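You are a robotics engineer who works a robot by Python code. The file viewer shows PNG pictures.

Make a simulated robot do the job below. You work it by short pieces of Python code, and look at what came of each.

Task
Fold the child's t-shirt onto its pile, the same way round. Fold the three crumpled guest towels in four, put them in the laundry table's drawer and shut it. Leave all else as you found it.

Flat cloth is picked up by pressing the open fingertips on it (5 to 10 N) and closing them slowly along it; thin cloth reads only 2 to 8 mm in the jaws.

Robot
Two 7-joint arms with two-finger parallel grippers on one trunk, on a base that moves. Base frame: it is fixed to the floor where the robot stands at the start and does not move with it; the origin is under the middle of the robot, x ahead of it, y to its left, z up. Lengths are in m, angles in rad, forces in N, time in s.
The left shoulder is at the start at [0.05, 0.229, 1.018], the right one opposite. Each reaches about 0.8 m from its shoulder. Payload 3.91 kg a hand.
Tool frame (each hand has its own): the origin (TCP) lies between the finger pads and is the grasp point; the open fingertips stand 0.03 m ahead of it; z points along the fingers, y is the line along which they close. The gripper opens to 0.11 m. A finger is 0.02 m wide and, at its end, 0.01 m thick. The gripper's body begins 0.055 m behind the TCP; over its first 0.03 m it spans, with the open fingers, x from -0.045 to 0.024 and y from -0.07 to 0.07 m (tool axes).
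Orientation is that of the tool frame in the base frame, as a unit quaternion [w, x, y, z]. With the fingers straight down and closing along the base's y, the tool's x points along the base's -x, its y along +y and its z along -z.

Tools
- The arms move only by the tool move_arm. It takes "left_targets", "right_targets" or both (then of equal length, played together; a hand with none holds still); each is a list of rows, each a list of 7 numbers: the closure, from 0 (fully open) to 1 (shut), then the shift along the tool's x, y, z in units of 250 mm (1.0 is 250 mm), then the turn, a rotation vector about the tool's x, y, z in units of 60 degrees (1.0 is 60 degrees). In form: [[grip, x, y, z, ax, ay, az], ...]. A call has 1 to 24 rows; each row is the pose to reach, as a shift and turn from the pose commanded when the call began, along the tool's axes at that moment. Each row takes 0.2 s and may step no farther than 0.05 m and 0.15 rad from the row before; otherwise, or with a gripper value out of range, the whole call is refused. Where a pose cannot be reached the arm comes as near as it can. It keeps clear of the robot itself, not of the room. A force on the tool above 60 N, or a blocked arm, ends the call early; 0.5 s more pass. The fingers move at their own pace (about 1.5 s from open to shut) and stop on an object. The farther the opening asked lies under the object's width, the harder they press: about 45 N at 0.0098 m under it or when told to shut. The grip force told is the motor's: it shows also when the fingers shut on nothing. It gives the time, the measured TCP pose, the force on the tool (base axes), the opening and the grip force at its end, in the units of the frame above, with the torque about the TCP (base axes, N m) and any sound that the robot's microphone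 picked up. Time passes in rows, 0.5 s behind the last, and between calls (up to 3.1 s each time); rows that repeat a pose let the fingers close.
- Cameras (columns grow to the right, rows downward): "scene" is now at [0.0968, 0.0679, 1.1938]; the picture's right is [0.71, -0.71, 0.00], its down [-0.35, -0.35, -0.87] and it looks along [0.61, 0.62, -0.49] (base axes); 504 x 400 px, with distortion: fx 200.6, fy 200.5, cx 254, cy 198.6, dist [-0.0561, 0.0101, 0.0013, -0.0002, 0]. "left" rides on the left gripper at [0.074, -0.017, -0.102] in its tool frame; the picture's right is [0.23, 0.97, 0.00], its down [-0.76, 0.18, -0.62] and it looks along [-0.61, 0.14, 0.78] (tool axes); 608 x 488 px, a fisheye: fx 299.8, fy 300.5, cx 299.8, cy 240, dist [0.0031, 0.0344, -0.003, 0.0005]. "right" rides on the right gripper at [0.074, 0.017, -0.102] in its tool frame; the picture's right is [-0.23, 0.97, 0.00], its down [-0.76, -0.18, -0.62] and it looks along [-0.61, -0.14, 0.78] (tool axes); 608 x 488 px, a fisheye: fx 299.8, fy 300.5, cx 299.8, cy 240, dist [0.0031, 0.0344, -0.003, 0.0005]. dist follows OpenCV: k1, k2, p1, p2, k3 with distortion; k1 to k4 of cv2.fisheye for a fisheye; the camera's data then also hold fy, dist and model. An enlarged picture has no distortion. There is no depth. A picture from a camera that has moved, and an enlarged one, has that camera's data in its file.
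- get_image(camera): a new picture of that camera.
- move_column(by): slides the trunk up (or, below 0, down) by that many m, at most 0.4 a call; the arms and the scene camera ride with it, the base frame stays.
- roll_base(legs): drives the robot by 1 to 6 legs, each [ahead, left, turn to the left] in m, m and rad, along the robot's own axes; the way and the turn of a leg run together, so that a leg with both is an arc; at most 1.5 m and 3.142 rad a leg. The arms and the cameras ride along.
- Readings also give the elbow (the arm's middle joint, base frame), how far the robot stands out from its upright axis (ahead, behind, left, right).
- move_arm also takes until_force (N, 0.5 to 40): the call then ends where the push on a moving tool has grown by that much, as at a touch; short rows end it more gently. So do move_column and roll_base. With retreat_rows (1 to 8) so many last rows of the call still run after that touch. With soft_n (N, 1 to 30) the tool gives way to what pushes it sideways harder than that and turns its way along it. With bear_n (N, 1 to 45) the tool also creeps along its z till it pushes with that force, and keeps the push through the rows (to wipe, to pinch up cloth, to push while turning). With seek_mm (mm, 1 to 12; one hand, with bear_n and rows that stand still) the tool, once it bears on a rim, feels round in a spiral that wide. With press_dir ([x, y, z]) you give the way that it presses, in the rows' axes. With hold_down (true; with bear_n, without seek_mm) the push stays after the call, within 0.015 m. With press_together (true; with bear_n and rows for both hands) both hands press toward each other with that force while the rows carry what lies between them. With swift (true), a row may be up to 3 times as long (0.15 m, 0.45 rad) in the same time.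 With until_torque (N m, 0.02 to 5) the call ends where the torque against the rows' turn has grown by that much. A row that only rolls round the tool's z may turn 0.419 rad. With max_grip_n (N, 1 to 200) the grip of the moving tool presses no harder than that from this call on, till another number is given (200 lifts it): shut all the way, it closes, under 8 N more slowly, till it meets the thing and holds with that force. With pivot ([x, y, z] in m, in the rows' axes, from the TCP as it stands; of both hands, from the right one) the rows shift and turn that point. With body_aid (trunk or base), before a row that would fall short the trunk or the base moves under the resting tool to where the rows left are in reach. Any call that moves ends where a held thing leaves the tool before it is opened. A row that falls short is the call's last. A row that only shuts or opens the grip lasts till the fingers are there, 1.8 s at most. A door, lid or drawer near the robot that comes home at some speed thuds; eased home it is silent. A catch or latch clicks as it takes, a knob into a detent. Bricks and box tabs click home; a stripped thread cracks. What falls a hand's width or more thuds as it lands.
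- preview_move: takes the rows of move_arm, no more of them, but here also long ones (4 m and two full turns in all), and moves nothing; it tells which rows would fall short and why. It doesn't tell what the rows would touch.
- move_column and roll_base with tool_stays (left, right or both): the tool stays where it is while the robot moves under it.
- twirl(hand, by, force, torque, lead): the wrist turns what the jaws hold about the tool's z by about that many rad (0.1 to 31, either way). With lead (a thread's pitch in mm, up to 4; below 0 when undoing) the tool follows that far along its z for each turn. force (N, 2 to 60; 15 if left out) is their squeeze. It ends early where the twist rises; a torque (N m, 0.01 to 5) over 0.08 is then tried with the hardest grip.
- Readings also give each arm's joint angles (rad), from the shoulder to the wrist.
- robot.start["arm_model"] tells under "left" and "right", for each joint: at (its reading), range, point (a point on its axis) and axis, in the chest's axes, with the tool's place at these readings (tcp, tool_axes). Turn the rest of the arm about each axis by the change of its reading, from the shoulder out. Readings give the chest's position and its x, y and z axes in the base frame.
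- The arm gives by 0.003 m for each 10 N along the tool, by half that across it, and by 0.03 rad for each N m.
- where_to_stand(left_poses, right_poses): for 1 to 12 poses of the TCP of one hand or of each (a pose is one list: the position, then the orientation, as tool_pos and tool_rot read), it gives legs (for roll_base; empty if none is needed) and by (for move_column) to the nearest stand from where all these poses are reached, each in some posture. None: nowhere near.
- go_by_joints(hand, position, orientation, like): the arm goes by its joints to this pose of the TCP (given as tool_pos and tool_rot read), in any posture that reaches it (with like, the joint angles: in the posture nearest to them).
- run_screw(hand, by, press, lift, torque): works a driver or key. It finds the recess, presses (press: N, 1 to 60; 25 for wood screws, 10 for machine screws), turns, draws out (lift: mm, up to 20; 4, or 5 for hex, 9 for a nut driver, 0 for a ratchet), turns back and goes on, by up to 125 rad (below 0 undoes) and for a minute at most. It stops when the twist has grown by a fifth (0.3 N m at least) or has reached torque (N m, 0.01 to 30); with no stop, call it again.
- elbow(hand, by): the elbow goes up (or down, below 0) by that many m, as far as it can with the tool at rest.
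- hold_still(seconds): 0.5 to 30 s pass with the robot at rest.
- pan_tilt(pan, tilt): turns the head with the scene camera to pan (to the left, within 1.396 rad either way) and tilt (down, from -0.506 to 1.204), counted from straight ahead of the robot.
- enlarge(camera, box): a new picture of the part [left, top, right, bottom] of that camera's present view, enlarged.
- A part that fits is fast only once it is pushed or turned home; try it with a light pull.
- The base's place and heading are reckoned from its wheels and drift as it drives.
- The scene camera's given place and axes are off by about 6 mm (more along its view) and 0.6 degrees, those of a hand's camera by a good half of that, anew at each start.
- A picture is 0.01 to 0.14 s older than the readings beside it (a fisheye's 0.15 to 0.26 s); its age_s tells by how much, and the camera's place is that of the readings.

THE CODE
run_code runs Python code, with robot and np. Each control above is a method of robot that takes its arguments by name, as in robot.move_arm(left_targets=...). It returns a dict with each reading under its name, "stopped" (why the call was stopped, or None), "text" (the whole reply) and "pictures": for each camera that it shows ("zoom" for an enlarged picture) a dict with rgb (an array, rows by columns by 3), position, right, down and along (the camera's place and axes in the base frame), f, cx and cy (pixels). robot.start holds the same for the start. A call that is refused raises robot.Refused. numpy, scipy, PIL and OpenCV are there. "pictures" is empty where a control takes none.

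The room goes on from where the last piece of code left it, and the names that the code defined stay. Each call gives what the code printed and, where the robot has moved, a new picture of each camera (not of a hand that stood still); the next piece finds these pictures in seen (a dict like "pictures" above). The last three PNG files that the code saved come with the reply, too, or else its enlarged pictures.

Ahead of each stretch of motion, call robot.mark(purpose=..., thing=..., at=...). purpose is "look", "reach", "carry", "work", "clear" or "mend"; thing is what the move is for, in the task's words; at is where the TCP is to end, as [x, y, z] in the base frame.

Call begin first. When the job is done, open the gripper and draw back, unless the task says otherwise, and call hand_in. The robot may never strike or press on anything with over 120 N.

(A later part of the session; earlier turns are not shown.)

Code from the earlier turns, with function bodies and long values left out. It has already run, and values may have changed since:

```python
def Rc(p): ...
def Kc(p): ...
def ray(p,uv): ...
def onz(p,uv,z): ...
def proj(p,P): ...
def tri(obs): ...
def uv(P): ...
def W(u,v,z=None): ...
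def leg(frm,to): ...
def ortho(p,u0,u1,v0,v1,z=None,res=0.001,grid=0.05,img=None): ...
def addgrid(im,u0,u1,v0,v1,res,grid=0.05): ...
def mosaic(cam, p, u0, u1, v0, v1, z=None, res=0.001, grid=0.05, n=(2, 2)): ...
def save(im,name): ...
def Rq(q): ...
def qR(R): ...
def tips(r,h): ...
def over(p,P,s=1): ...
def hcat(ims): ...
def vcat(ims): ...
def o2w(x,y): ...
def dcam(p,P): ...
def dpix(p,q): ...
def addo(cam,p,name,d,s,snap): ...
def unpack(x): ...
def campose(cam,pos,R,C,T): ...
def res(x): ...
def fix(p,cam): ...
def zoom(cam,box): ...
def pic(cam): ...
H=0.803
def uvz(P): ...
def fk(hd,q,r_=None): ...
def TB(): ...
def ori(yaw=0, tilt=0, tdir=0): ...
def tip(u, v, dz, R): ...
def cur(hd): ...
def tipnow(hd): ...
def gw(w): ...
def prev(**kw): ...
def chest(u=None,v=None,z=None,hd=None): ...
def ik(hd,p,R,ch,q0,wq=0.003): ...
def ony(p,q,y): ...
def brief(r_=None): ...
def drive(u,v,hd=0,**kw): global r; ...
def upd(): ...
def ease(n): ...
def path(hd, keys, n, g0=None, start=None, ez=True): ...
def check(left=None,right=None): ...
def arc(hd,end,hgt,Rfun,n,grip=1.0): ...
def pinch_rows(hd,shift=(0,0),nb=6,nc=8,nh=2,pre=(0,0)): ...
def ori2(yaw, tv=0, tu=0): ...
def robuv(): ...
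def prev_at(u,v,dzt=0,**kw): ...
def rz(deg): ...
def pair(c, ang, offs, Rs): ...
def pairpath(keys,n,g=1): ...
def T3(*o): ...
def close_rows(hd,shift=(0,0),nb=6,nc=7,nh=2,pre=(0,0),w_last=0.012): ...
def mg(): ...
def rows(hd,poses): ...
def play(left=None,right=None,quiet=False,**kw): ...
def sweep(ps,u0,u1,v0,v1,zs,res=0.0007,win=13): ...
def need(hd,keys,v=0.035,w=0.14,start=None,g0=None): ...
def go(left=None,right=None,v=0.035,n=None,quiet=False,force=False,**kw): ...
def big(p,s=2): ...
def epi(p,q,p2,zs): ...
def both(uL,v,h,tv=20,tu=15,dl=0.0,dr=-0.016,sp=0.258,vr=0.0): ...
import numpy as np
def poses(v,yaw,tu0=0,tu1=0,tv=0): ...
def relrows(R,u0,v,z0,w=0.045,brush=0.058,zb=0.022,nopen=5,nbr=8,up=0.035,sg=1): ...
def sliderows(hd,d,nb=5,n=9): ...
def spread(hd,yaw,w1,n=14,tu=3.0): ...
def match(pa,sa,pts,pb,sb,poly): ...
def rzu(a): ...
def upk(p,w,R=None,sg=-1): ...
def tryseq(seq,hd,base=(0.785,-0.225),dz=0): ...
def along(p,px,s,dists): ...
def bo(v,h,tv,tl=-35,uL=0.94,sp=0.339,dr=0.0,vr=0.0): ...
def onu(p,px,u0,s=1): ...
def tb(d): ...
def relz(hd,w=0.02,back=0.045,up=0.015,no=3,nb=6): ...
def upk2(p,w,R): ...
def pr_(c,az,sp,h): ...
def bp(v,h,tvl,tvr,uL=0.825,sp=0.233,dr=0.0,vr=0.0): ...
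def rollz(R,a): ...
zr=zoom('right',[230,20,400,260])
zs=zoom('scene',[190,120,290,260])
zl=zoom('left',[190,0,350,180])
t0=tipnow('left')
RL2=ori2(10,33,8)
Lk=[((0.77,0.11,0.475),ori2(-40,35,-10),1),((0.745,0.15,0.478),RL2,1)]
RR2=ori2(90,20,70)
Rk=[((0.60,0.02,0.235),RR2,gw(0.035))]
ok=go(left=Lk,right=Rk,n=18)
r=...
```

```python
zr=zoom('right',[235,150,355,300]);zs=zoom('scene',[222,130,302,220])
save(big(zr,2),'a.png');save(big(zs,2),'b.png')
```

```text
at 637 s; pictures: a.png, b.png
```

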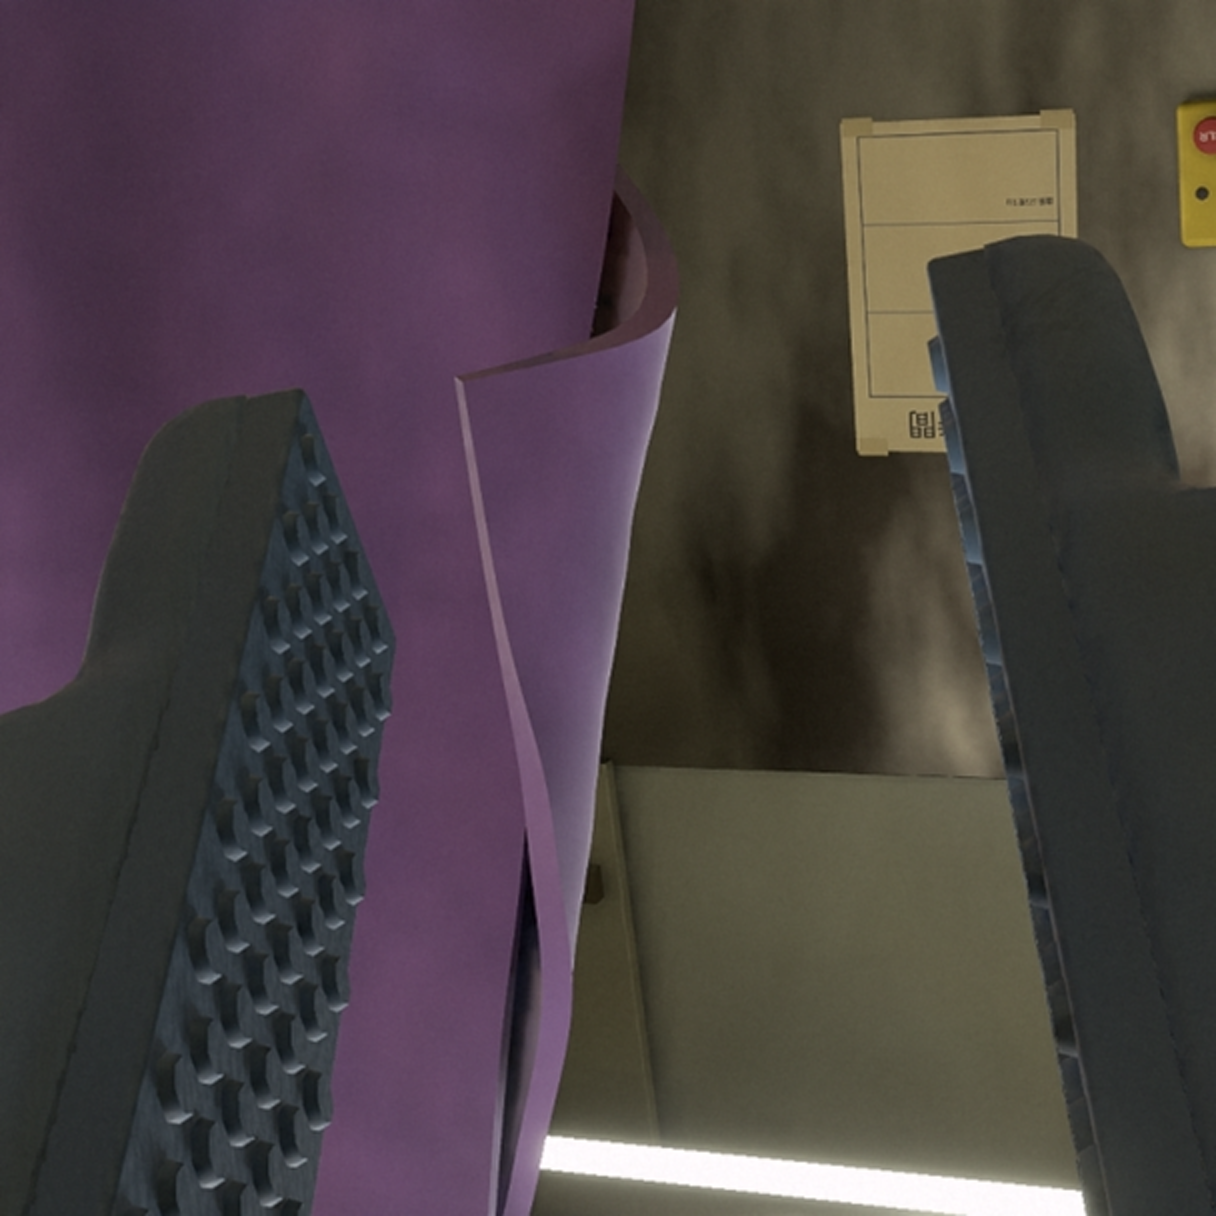

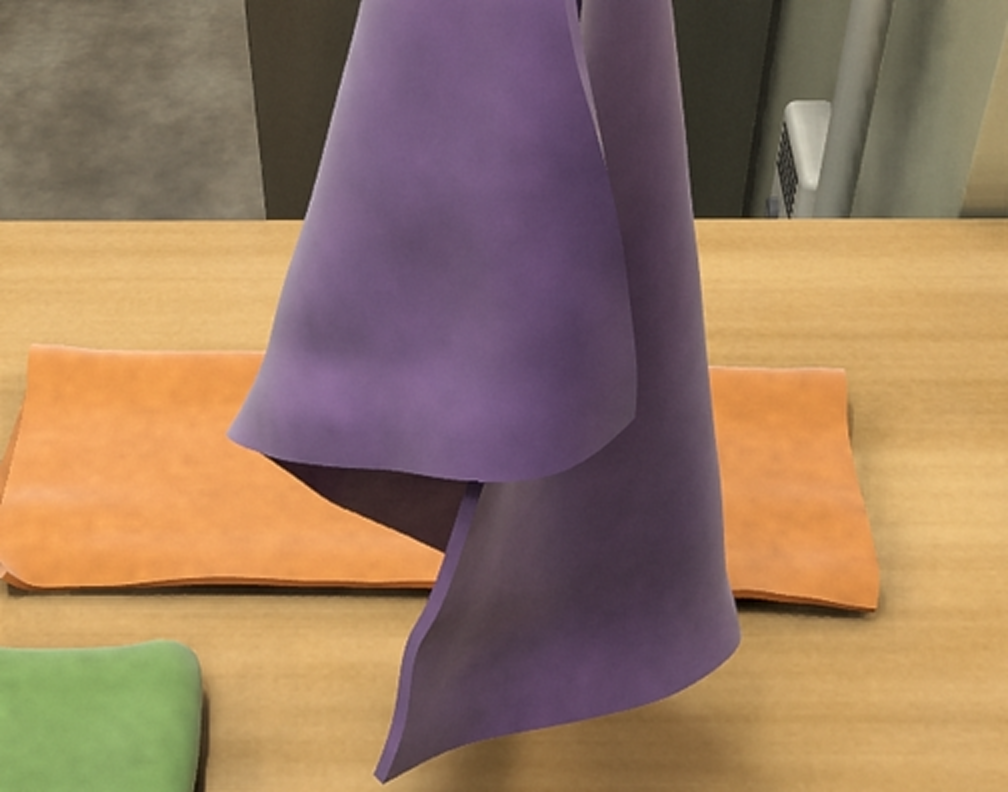

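```python
print('L2');L2=T3((zr,(460,378),2),(zs,(634,418),2))
print('long edge');le=match(zr,2,[(520,367),(580,353),(630,338),(668,315)],zs,2,[(634,418),(600,450),(565,472),(520,483),(470,481),(400,473),(300,462),(230,436)])
print('short edge');se=match(zr,2,[(470,450),(482,530),(497,610),(520,700),(540,780),(560,880)],zs,2,[(634,418),(637,370),(632,300),(620,220),(604,150),(585,70),(572,0)])
print('U1 edge');ue=match(zs,2,[(478,490),(450,570),(415,640),(400,720),(383,780)],zr,2,[(640,-300),(632,0),(615,170),(595,330),(560,600),(525,830)])
print(np.linalg.norm(L2-tipnow('left')))
print(uvz(zr['position'])[0]-[0,0,H])
```

```text
L2
[0.7245 0.1003 0.2542] [0.0015 0.0015]
long edge
(520, 367) [626. 426.] [0.7278 0.0948 0.2548] [0.0001 0.0001]
(580, 353) [606. 444.] [0.733  0.0888 0.2542] [0. 0.]
(630, 338) [584. 460.] [0.7386 0.0843 0.2534] [0. 0.]
(668, 315) [560. 473.] [0.7445 0.0814 0.2517] [0. 0.]
short edge
(470, 450) [637. 377.] [0.7253 0.1018 0.2647] [0. 0.]
(482, 530) [635. 343.] [0.7264 0.102  0.2752] [0.0001 0.0001]
(497, 610) [632. 305.] [0.728  0.1023 0.2866] [0.0001 0.0001]
(520, 700) [626. 261.] [0.7304 0.1018 0.2998] [0.0001 0.0001]
(540, 780) [620. 220.] [0.7327 0.1013 0.3118] [0.0001 0.0001]
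(560, 880) [605. 152.] [0.7372 0.1026 0.3287] [0.0001 0.0001]
U1 edge
(478, 490) [617. 147.] [0.7642 0.0951 0.2325] [0. 0.]
(450, 570) [634. -72.] [0.7714 0.0927 0.205 ] [0.0001 0.0001]
(415, 640) [ 640. -300.] [0.7812 0.0928 0.1767] [0.0005 0.0005]
(400, 720) [ 640. -300.] [0.7824 0.0832 0.1702] [0.0119 0.0119]
(383, 780) [ 640. -300.] [0.7846 0.0761 0.1659] [0.0205 0.0205]
0.22985422064920502
[ 0.4705 -0.0382  0.2027]
at 637 s; pictures: none, as the robot has not moved
```

```python
print(uvz(r['right_elbow'])[0]-[0,0,H])
print(along(zs,(690,200),2,[0.56,0.58,0.6,0.62,0.64]))
RR3=rzu(-10)@ori2(90,0,86);print(tb(RR3[:,2]),tb(RR3[:,1]))
zt=tb(RR3[:,2]);Pg=np.array([0.747,0.088,0.2625])
print(tryseq([(Pg-zt*0.05,RR3),(Pg,RR3)],'right',base=tuple(robuv())))
robot.mark(purpose="reach",thing="purple guest towel corner",at=tip(*(Pg-zt*0.04),RR3).tolist())
ok=go(right=[(Pg-zt*0.04,RR3,gw(0.04))],n=9);print(ok,uvz(r['right_elbow'])[0]-[0,0,H])
zr=zoom('right',[225,120,385,300]);zs=zoom('scene',[232,135,312,215])
save(big(zr,2),'a.png');save(big(zs,2),'b.png')
```

```text
[ 0.2332 -0.2845  0.3971]
[[0.696  0.2264 0.2275]
 [0.6933 0.2425 0.216 ]
 [0.6905 0.2586 0.2044]
 [0.6877 0.2747 0.1929]
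 [0.685  0.2908 0.1814]]
[ 0.9824  0.1732 -0.0698] [ 0.1736 -0.9848  0.    ]
every row is in reach
t=640.7 stopped=None
 left tip(u,v,dz)=[0.7444, 0.1501, 0.4777] F=[0.1, -0.5, -0.2] w=0.0024 gf=44.9 q=[2.19, 0.06, -1.47, 1.36, 1.56, -1.79, 1.39]
 right tip(u,v,dz)=[0.7081, 0.0811, 0.265] F=[0.3, -3.6, -1.3] w=0.0392 gf=0.0 q=[0.9, 1.12, -1.18, 2.05, 2.78, -0.52, -1.6]
  > right joints allow a turn about the tool's z of: [4.538, -2.094]
  > stops so far: 1
True [ 0.2729 -0.1604  0.3079]
at 641 s; pictures: scene, right, a.png, b.png
```

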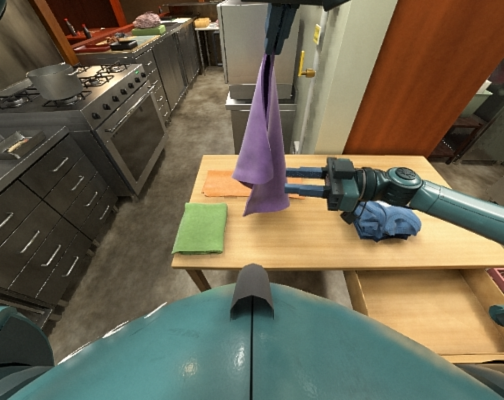

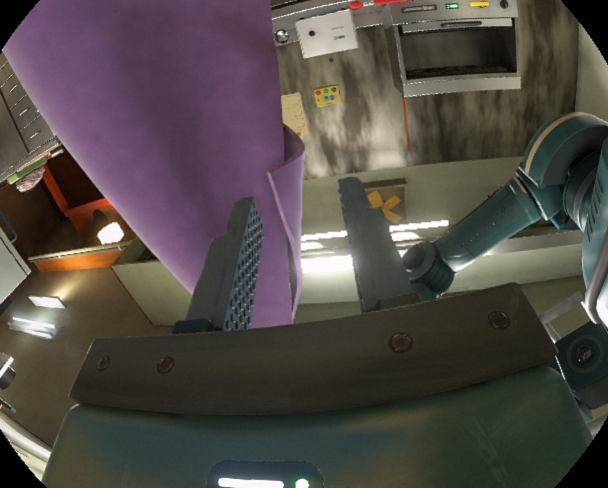

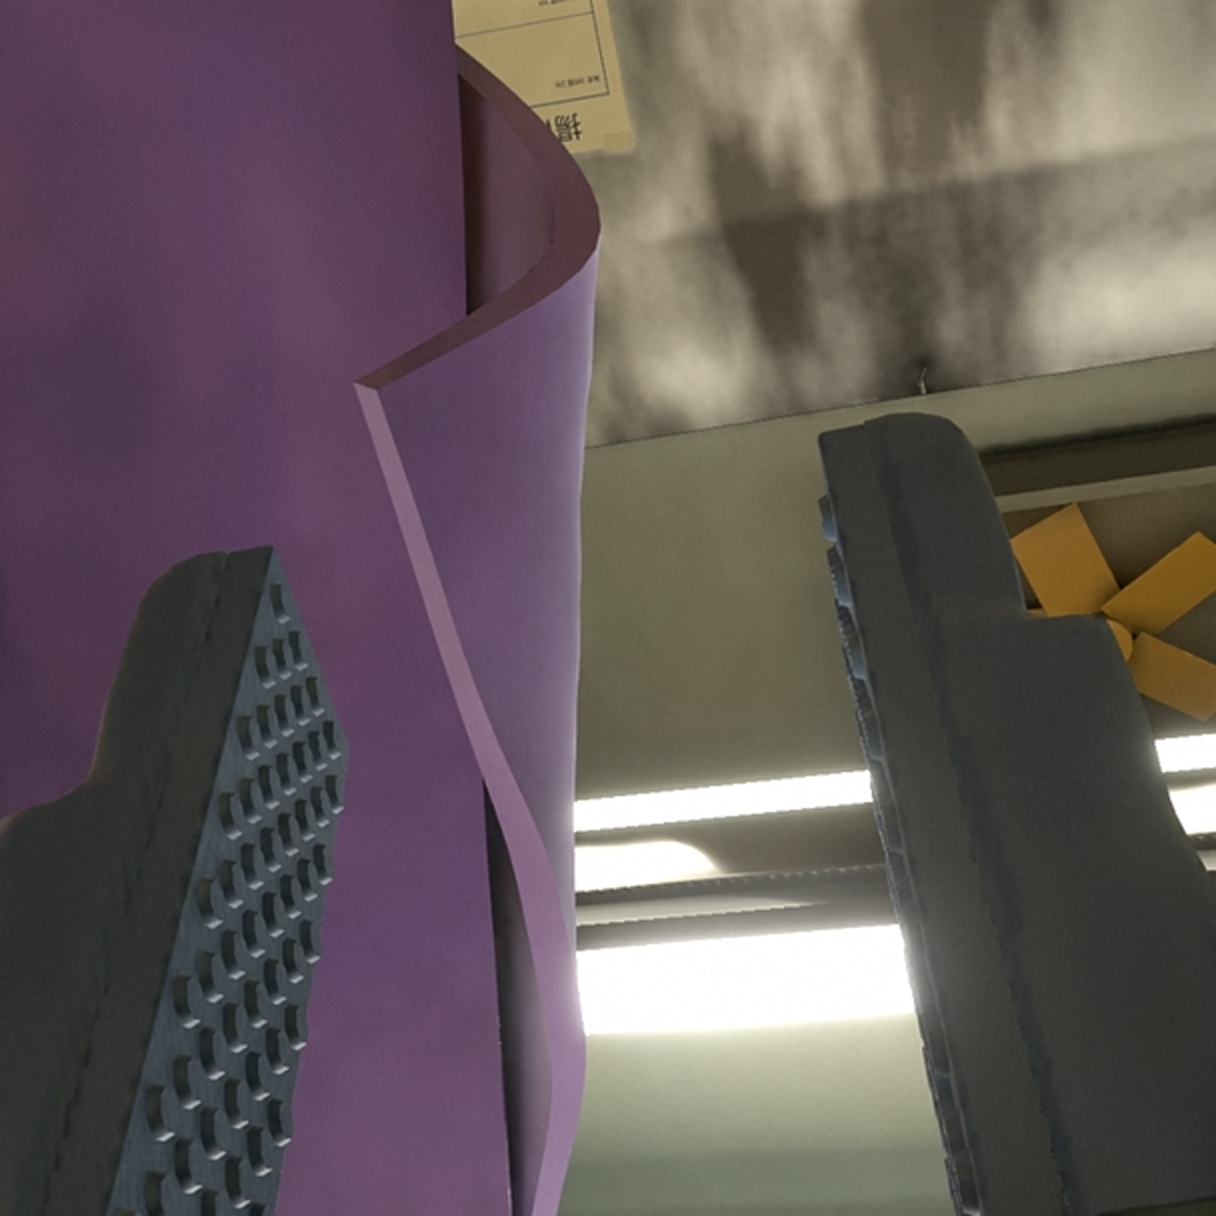

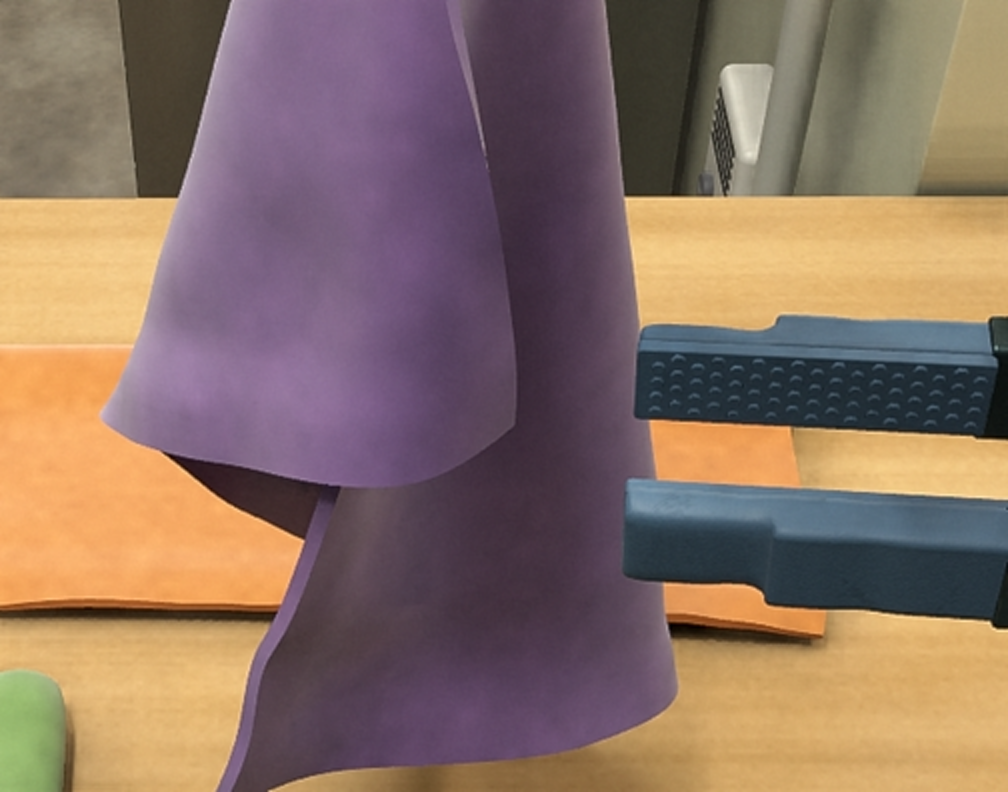

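```python
print('L2');L2=T3((zr,(368,386),2),(zs,(514,426),2))
print('far finger lower tip corner');T3((zr,(273,546),2),(zs,(636,417),2))
print('far finger upper tip corner');T3((zr,(347,742),2),(zs,(641,350),2))
print('long edge');le=match(zr,2,[(440,362),(510,325),(570,285)],zs,2,[(514,426),(480,450),(440,474),(390,486),(340,487),(250,470),(160,450)])
R=cur('right')[1];t=tipnow('right');print(t,t-tb(R[:,1])*0.0196+tb(R[:,0])*0.01)
zr2=zoom('right',[225,120,385,300]);zs2=zoom('scene',[232,135,312,215])
save(big(zr2,2),'a.png');save(big(zs2,2),'b.png')
```

```text
L2
[0.7322 0.1004 0.2533] [0.0021 0.0021]
far finger lower tip corner
[0.7052 0.1009 0.2545] [0.0017 0.0017]
far finger upper tip corner
[0.7062 0.1013 0.2732] [0.0013 0.0013]
long edge
(440, 362) [512. 428.] [0.7341 0.0957 0.2546] [0. 0.]
(510, 325) [487. 445.] [0.7398 0.0906 0.2543] [0.0001 0.0001]
(570, 285) [461. 462.] [0.7458 0.0861 0.2537] [0.0001 0.0001]
[0.7081 0.0811 0.265 ] [0.7041 0.1003 0.255 ]
at 641 s; pictures: a.png, b.png
```

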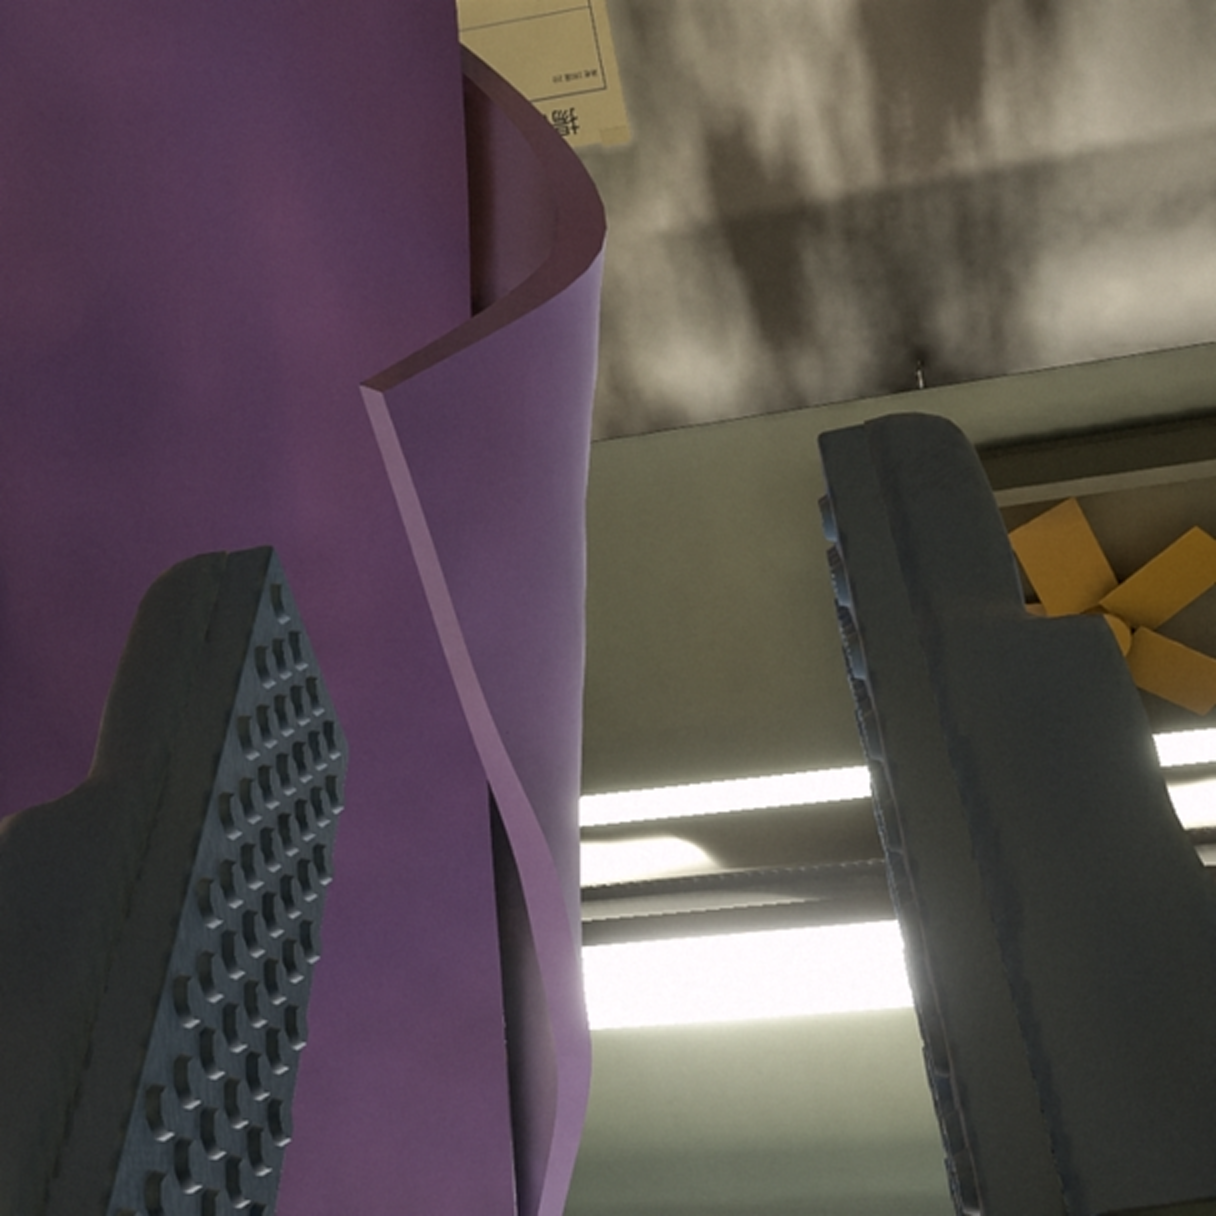

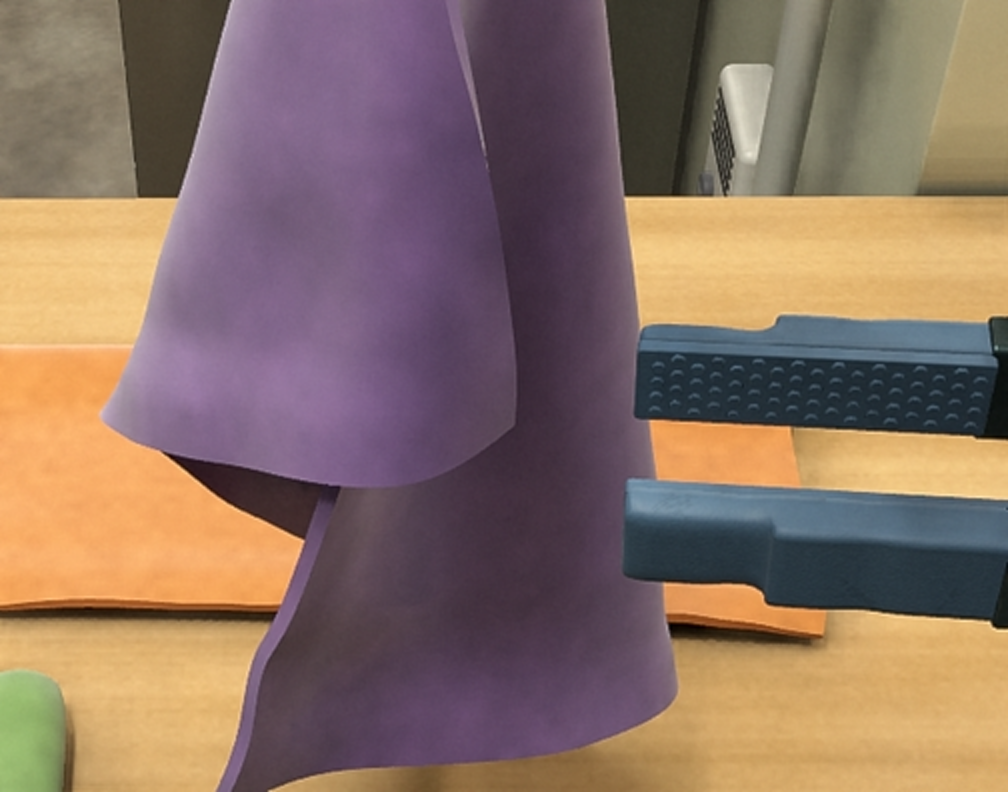

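```python
RR4=rzu(8)@ori2(90,0,86)
robot.mark(purpose="reach",thing="purple guest towel corner",at=tip(0.752,0.087,0.263,RR4).tolist())
A=path('right',[((0.725,0.089,0.264),rzu(4)@ori2(90,0,86),gw(0.04)),((0.752,0.0875,0.263),RR4,gw(0.04))],7)
pe=A[-1][0]
A+=[(pe,RR4,gw(0.04)+(1-gw(0.04))*(i+1)/5) for i in range(5)]+[(pe,RR4,1.0)]*2
if check(None,A): play(None,A)
zr=zoom('right',[225,120,385,300]);zs=zoom('scene',[232,135,312,215])
save(big(zr,1),'a.png');save(big(zs,2),'b.png')
```

```text
every row is in reach
t=644.6 stopped=None
 left tip(u,v,dz)=[0.7445, 0.1499, 0.4777] F=[0.2, -0.5, -0.3] w=0.0024 gf=45.1 q=[2.19, 0.06, -1.46, 1.36, 1.56, -1.79, 1.39]
 right tip(u,v,dz)=[0.7524, 0.0875, 0.2631] F=[0.6, -3.7, -1.5] w=0.0028 gf=34.0 q=[0.87, 0.81, -1.01, 1.76, 2.53, -0.92, -1.4]
  > right joints allow a turn about the tool's z of: [4.538, -1.92]
  > stops so far: 1
at 645 s; pictures: scene, right, a.png, b.png
```

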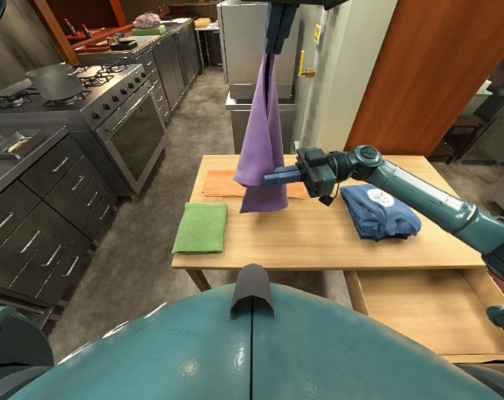

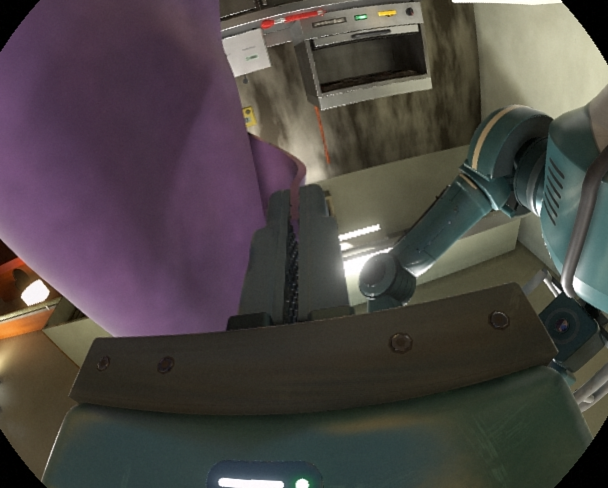

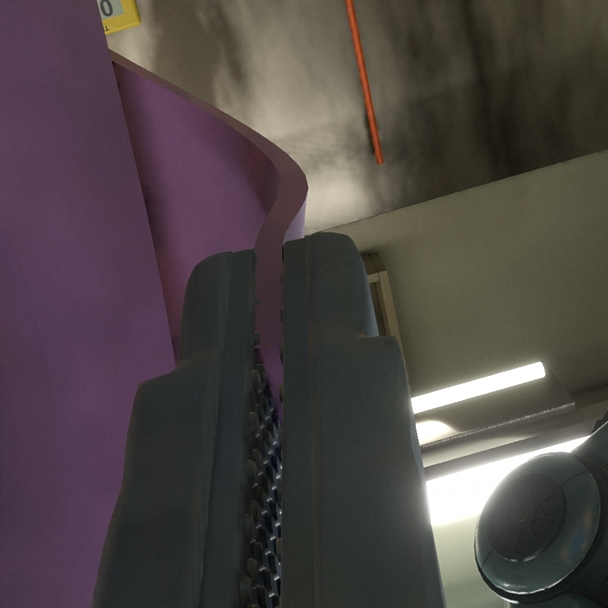

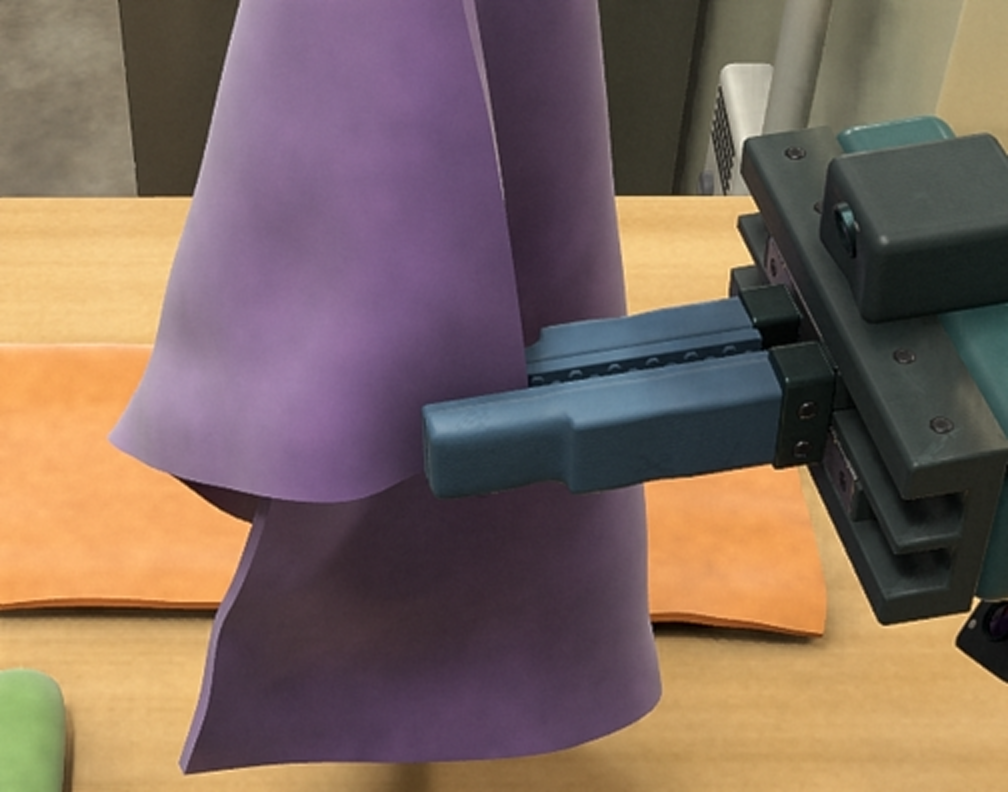

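```python
def bq(v,h,tv,uL=0.80,sp=0.24,dr=0.0,vr=0.0,tul=-18,tur=8):
    return ((uL,v,h),ori2(-90,tv,tul),1),((uL-sp,v+vr,h+dr),ori2(90,tv,tur),1)
a,b=bq(0.05,0.405,40,sp=0.235)
Lk=[((0.775,0.11,0.47),ori2(-40,36,-8),1),a]
Rk=[((0.63,0.06,0.35),ori2(90,20,48),1),b]
n=20;A=path('left',Lk,n);B=path('right',Rk,n)
print([round(float(np.linalg.norm((x[0]+0.03*x[1][:,2])-(y[0]+0.03*y[1][:,2]))),3) for x,y in zip(A,B)])
robot.mark(purpose="work",thing="purple guest towel",at=tip(*b[0],b[1]).tolist())
ok=go(left=Lk,right=Rk,n=n);print(ok)
if ok:
    ps=pic('scene');pl=pic('left');prr=pic('right')
    save(big(ps,2),'a.png');save(hcat([pl['rgb'],prr['rgb']]),'b.png')
```

```text
[0.218, 0.212, 0.206, 0.2, 0.195, 0.192, 0.19, 0.19, 0.191, 0.194, 0.197, 0.2, 0.204, 0.208, 0.213, 0.218, 0.223, 0.227, 0.231, 0.235]
t=649.1 stopped=None
 left tip(u,v,dz)=[0.7986, 0.0495, 0.4055] F=[1.5, -4.7, 0.2] w=0.0024 gf=44.9 q=[2.07, 0.55, -1.35, 2.26, 1.45, -1.52, 0.31]
 right tip(u,v,dz)=[0.5658, 0.0506, 0.4055] F=[-1.9, 3.7, -0.8] w=0.0028 gf=33.7 q=[1.83, 1.11, -1.04, 2.39, 1.57, -1.69, -0.25]
  > left joints allow a turn about the tool's z of: [3.316, -2.793]
  > right joints allow a turn about the tool's z of: [3.142, -2.618]
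  > stops so far: 1
True
at 649 s; pictures: scene, right, left, a.png, b.png
```

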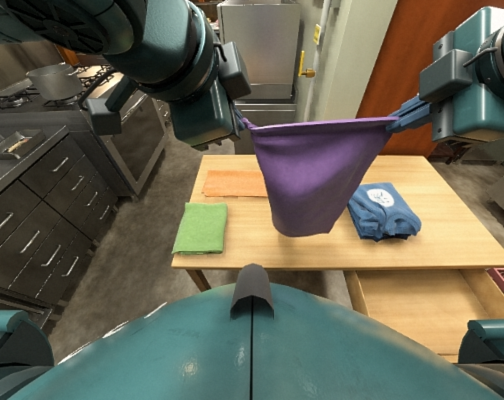

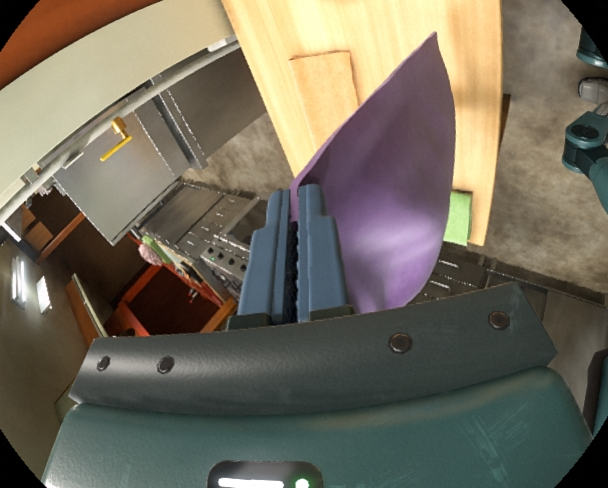

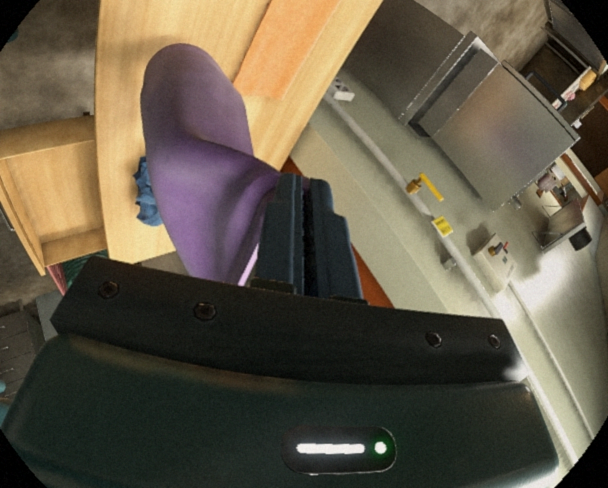

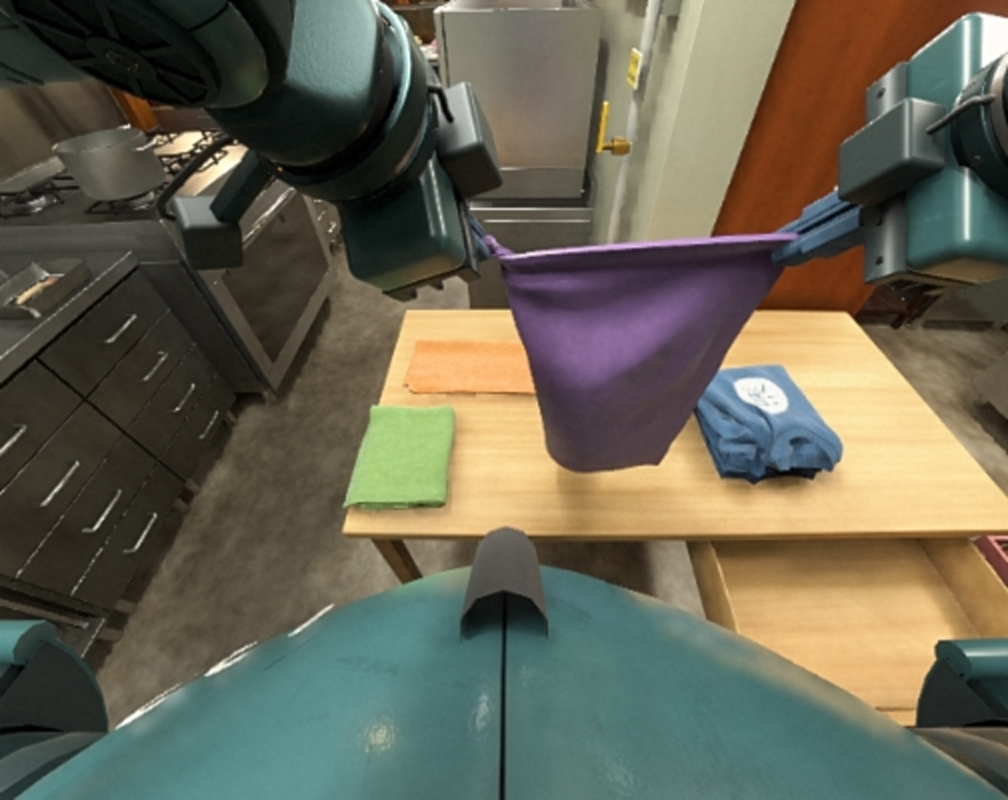

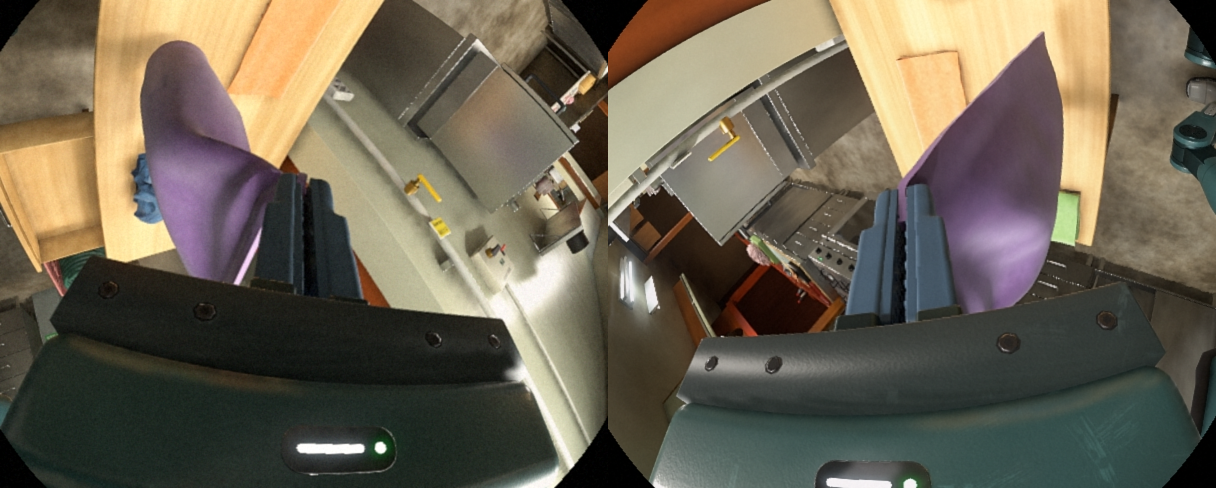

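```python
zs=zoom('scene',[225,105,285,160]);zl=zoom('left',[200,110,350,300]);zr=zoom('right',[270,20,480,320])
save(big(zs,2),'a.png');save(big(zl,2),'b.png');save(big(zr,1),'c.png')
```

```text
at 652 s; pictures: a.png, b.png, c.png
```

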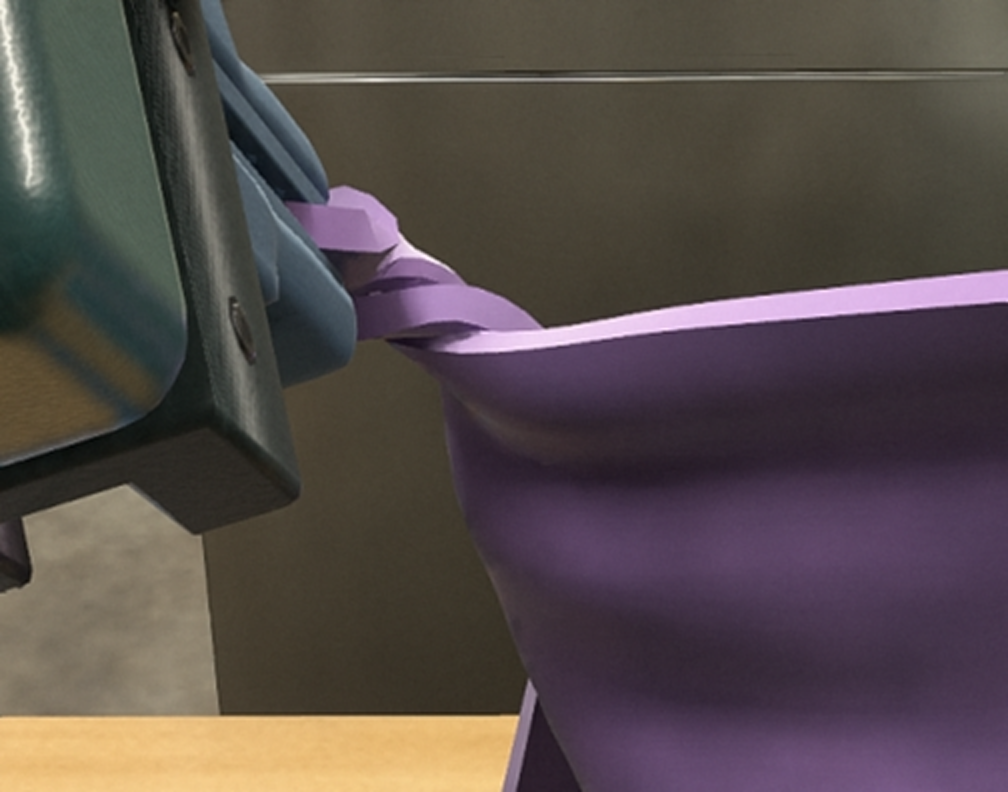

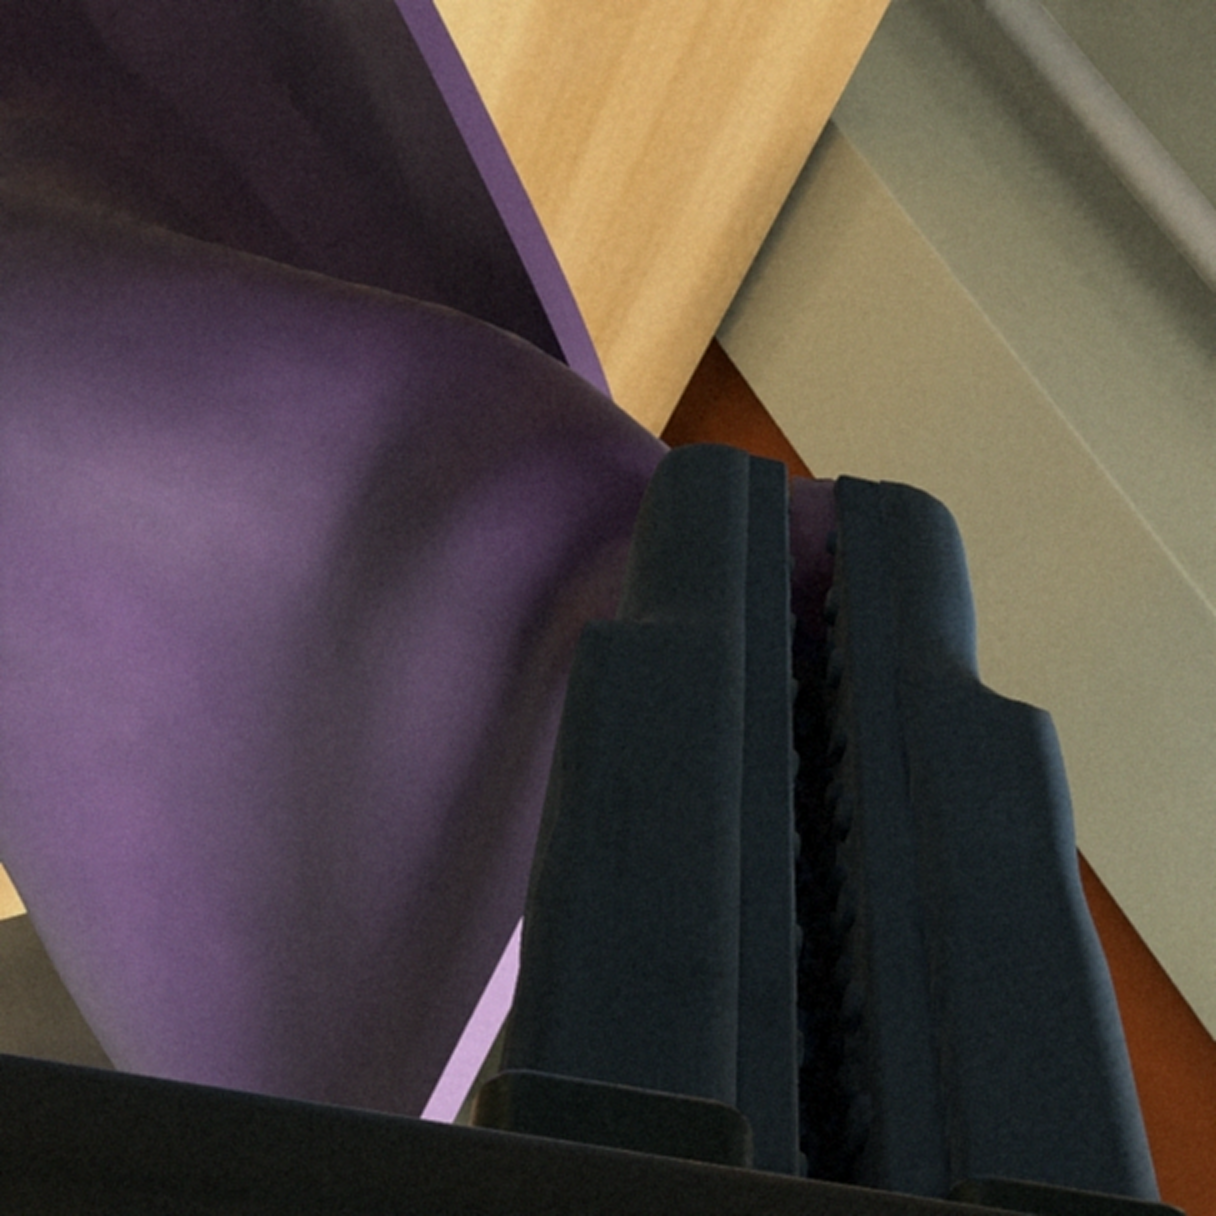

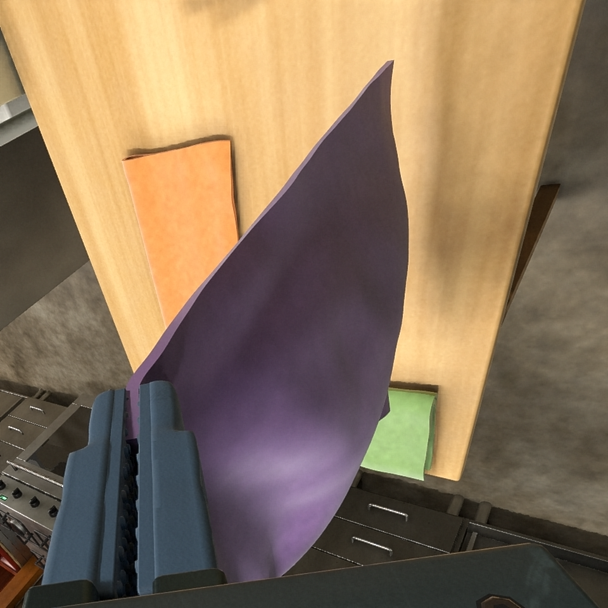

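```python
print([ (j['range']) for j in robot.start['arm_model']['left']['joints']] if 'joints' in robot.start['arm_model']['left'] else robot.start['arm_model']['left'])
ru=tuple(robuv())
for pos,tv,tu in [((0.79,0.05,0.405),40,-18),((0.79,0.05,0.405),70,-18),((0.79,0.15,0.405),85,-10),((0.79,0.15,0.405),85,-30),((0.79,0.1,0.405),60,-50),((0.8,0.28,0.137),45,-15),((0.8,0.03,0.02),55,-15)]:
    seq=[(pos,ori2(y,tv,tu)) for y in range(-90,271,20)]
    t=tryseq(seq,'left',base=ru)
    import re
    m=re.search(r'rows? (\d+)',t);print(pos,tv,tu,'first short yaw',(-90+20*(int(m.group(1))-1)) if m else None,t[:160])
```

```text
{'at': [-0.33318, 2.00713, 0.31172, 1.76174, 1.96367, -1.44391, 0.30177], 'range': [[-1.15192, 2.96706], [-0.40143, 2.56563], [-2.56563, 2.56563], [0.03491, 2.51327], [-2.86234, 2.86234], [-2.00713, 2.00713], [-3.00197, 3.00197]], 'point': [[0.05, 0.1646, 0.0], [0.05, 0.229, 0.0], [0.0629, 0.3133, 0.0371], [0.1126, 0.5074, 0.1228], [0.2099, 0.4959, 0.1186], [0.403, 0.4349, 0.0934], [0.4032, 0.435, 0.0384]], 'axis': [[0.0, -1.0, 0.0], [0.945, 0.0, -0.327], [-0.1382, -0.9063, -0.3993], [0.0076, 0.4022, -0.9155], [-0.9461, 0.2993, 0.1236], [-0.302, -0.9533, -0.0031], [-0.0039, -0.0021, 1.0]], 'slides': [False, False, False, False, False, False, False], 'tcp': [0.4037, 0.4353, -0.0966], 'tool_axes': [[-1.0, 0.005, -0.0038], [0.005, 1.0, 0.0021], [0.0039, 0.0021, -1.0]]}
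(0.79, 0.05, 0.405) 40 -18 first short yaw 90 left hand would fall short: row 10, 11 (row 10: joint 6, 7 at its end (1 is at the shoulder); short by 0.001 m and 0.332 rad; another posture of the arm reaches
(0.79, 0.05, 0.405) 70 -18 first short yaw 70 left hand would fall short: row 9, 10, 11 (row 9: joint 6, 7 at its end (1 is at the shoulder); short by 0.002 m and 0.384 rad; another posture of the arm reach
(0.79, 0.15, 0.405) 85 -10 first short yaw None every row is in reach
(0.79, 0.15, 0.405) 85 -30 first short yaw None every row is in reach
(0.79, 0.1, 0.405) 60 -50 first short yaw None every row is in reach
(0.8, 0.28, 0.137) 45 -15 first short yaw None every row is in reach
(0.8, 0.03, 0.02) 55 -15 first short yaw None every row is in reach
at 656 s; pictures: scene
```

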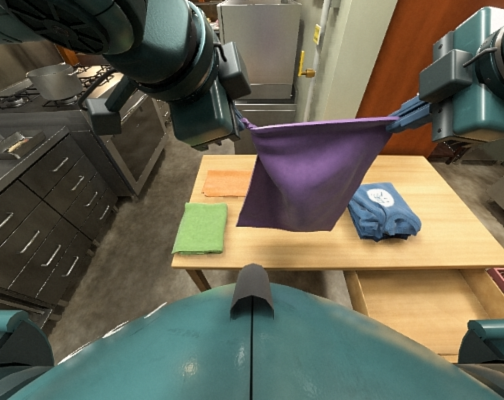

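```python
for pos,tv,tu in [((0.79,0.12,0.405),75,-35),((0.79,0.1,0.405),60,-50),((0.79,0.15,0.405),85,-20)]:
    seq=[(pos,ori2(y,tv,tu)) for y in range(-90,271,24)]
    seq+=[((0.8,0.03,0.39),ori2(-90,50,-18)),((0.8,0.1,0.28),ori2(-90,45,-18)),((0.8,0.28,0.137),ori2(-90,45,-15)),((0.8,0.15,0.1),ori2(-90,50,-15)),((0.8,0.03,0.02),ori2(-90,58,-15))]
    print(pos,tv,tu,tryseq(seq,'left',base=ru)[:300])
seq=[((0.565,0.12,0.405),ori2(90,45,8)),((0.555,0.03,0.39),ori2(90,50,8)),((0.555,0.1,0.28),ori2(90,45,8)),((0.555,0.28,0.137),ori2(90,45,8)),((0.555,0.15,0.1),ori2(90,50,8)),((0.555,0.03,0.02),ori2(90,58,8))]
print(tryseq(seq,'right',base=ru)[:300])
```

```text
(0.79, 0.12, 0.405) 75 -35 every row is in reach
(0.79, 0.1, 0.405) 60 -50 every row is in reach
(0.79, 0.15, 0.405) 85 -20 every row is in reach
right hand would fall short: row 2, 3 (row 2: joint 4 at its end (1 is at the shoulder); short by 0.028 m and 0.035 rad; another posture of the arm reaches the last pose; with body_aid the robot looks for a place from which the rows are in reach)
at 656 s; pictures: scene
```

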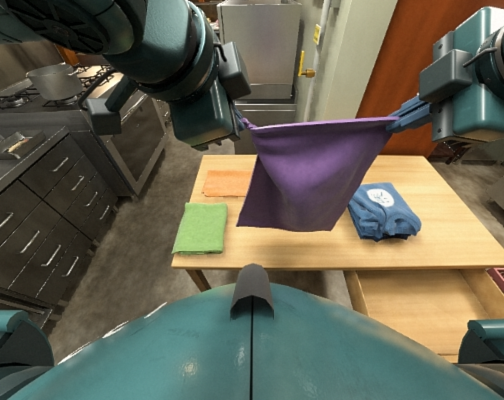

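```python
posL=(0.787,0.12,0.405)
RLa=ori2(-90,75,-35);RRa=ori2(90,42,12)
A=path('left',[(posL,RLa,1)],7);B=path('right',[((0.565,0.12,0.405),RRa,1)],7)
for y in np.linspace(-90,270,18)[1:]:
    R=ori2(y,75,-35);A.append((tip(*posL,R),R,1.0));B.append(B[-1])
robot.mark(purpose="mend",thing="purple guest towel",at=A[-1][0].tolist())
if check(A,B): play(A,B)
ps=pic('scene');pl=pic('left');prr=pic('right')
save(big(ps,2),'a.png');save(hcat([pl['rgb'],prr['rgb']]),'b.png')
```

```text
every row is in reach
t=659.5 stopped=None
 left tip(u,v,dz)=[0.787, 0.1204, 0.4046] F=[-0.1, -0.6, -0.4] w=0.0024 gf=45.4 q=[0.55, -0.35, -0.67, 2.35, -0.55, -1.71, 3.01]
 right tip(u,v,dz)=[0.5645, 0.1205, 0.4039] F=[-0.7, -1.3, -0.8] w=0.0028 gf=33.7 q=[1.72, 1.08, -1.09, 2.22, 1.41, -1.56, -0.37]
  > left hand out of reach, approached as far as the arm can: row 18 (row 18: the arm would meet the robot's body; short by 0.0 m and 0.279 rad)
  > left joints allow a turn about the tool's z of: [6.283, 0.0]
  > right joints allow a turn about the tool's z of: [3.316, -2.618]
  > stops so far: 1
at 660 s; pictures: scene, right, left, a.png, b.png
```

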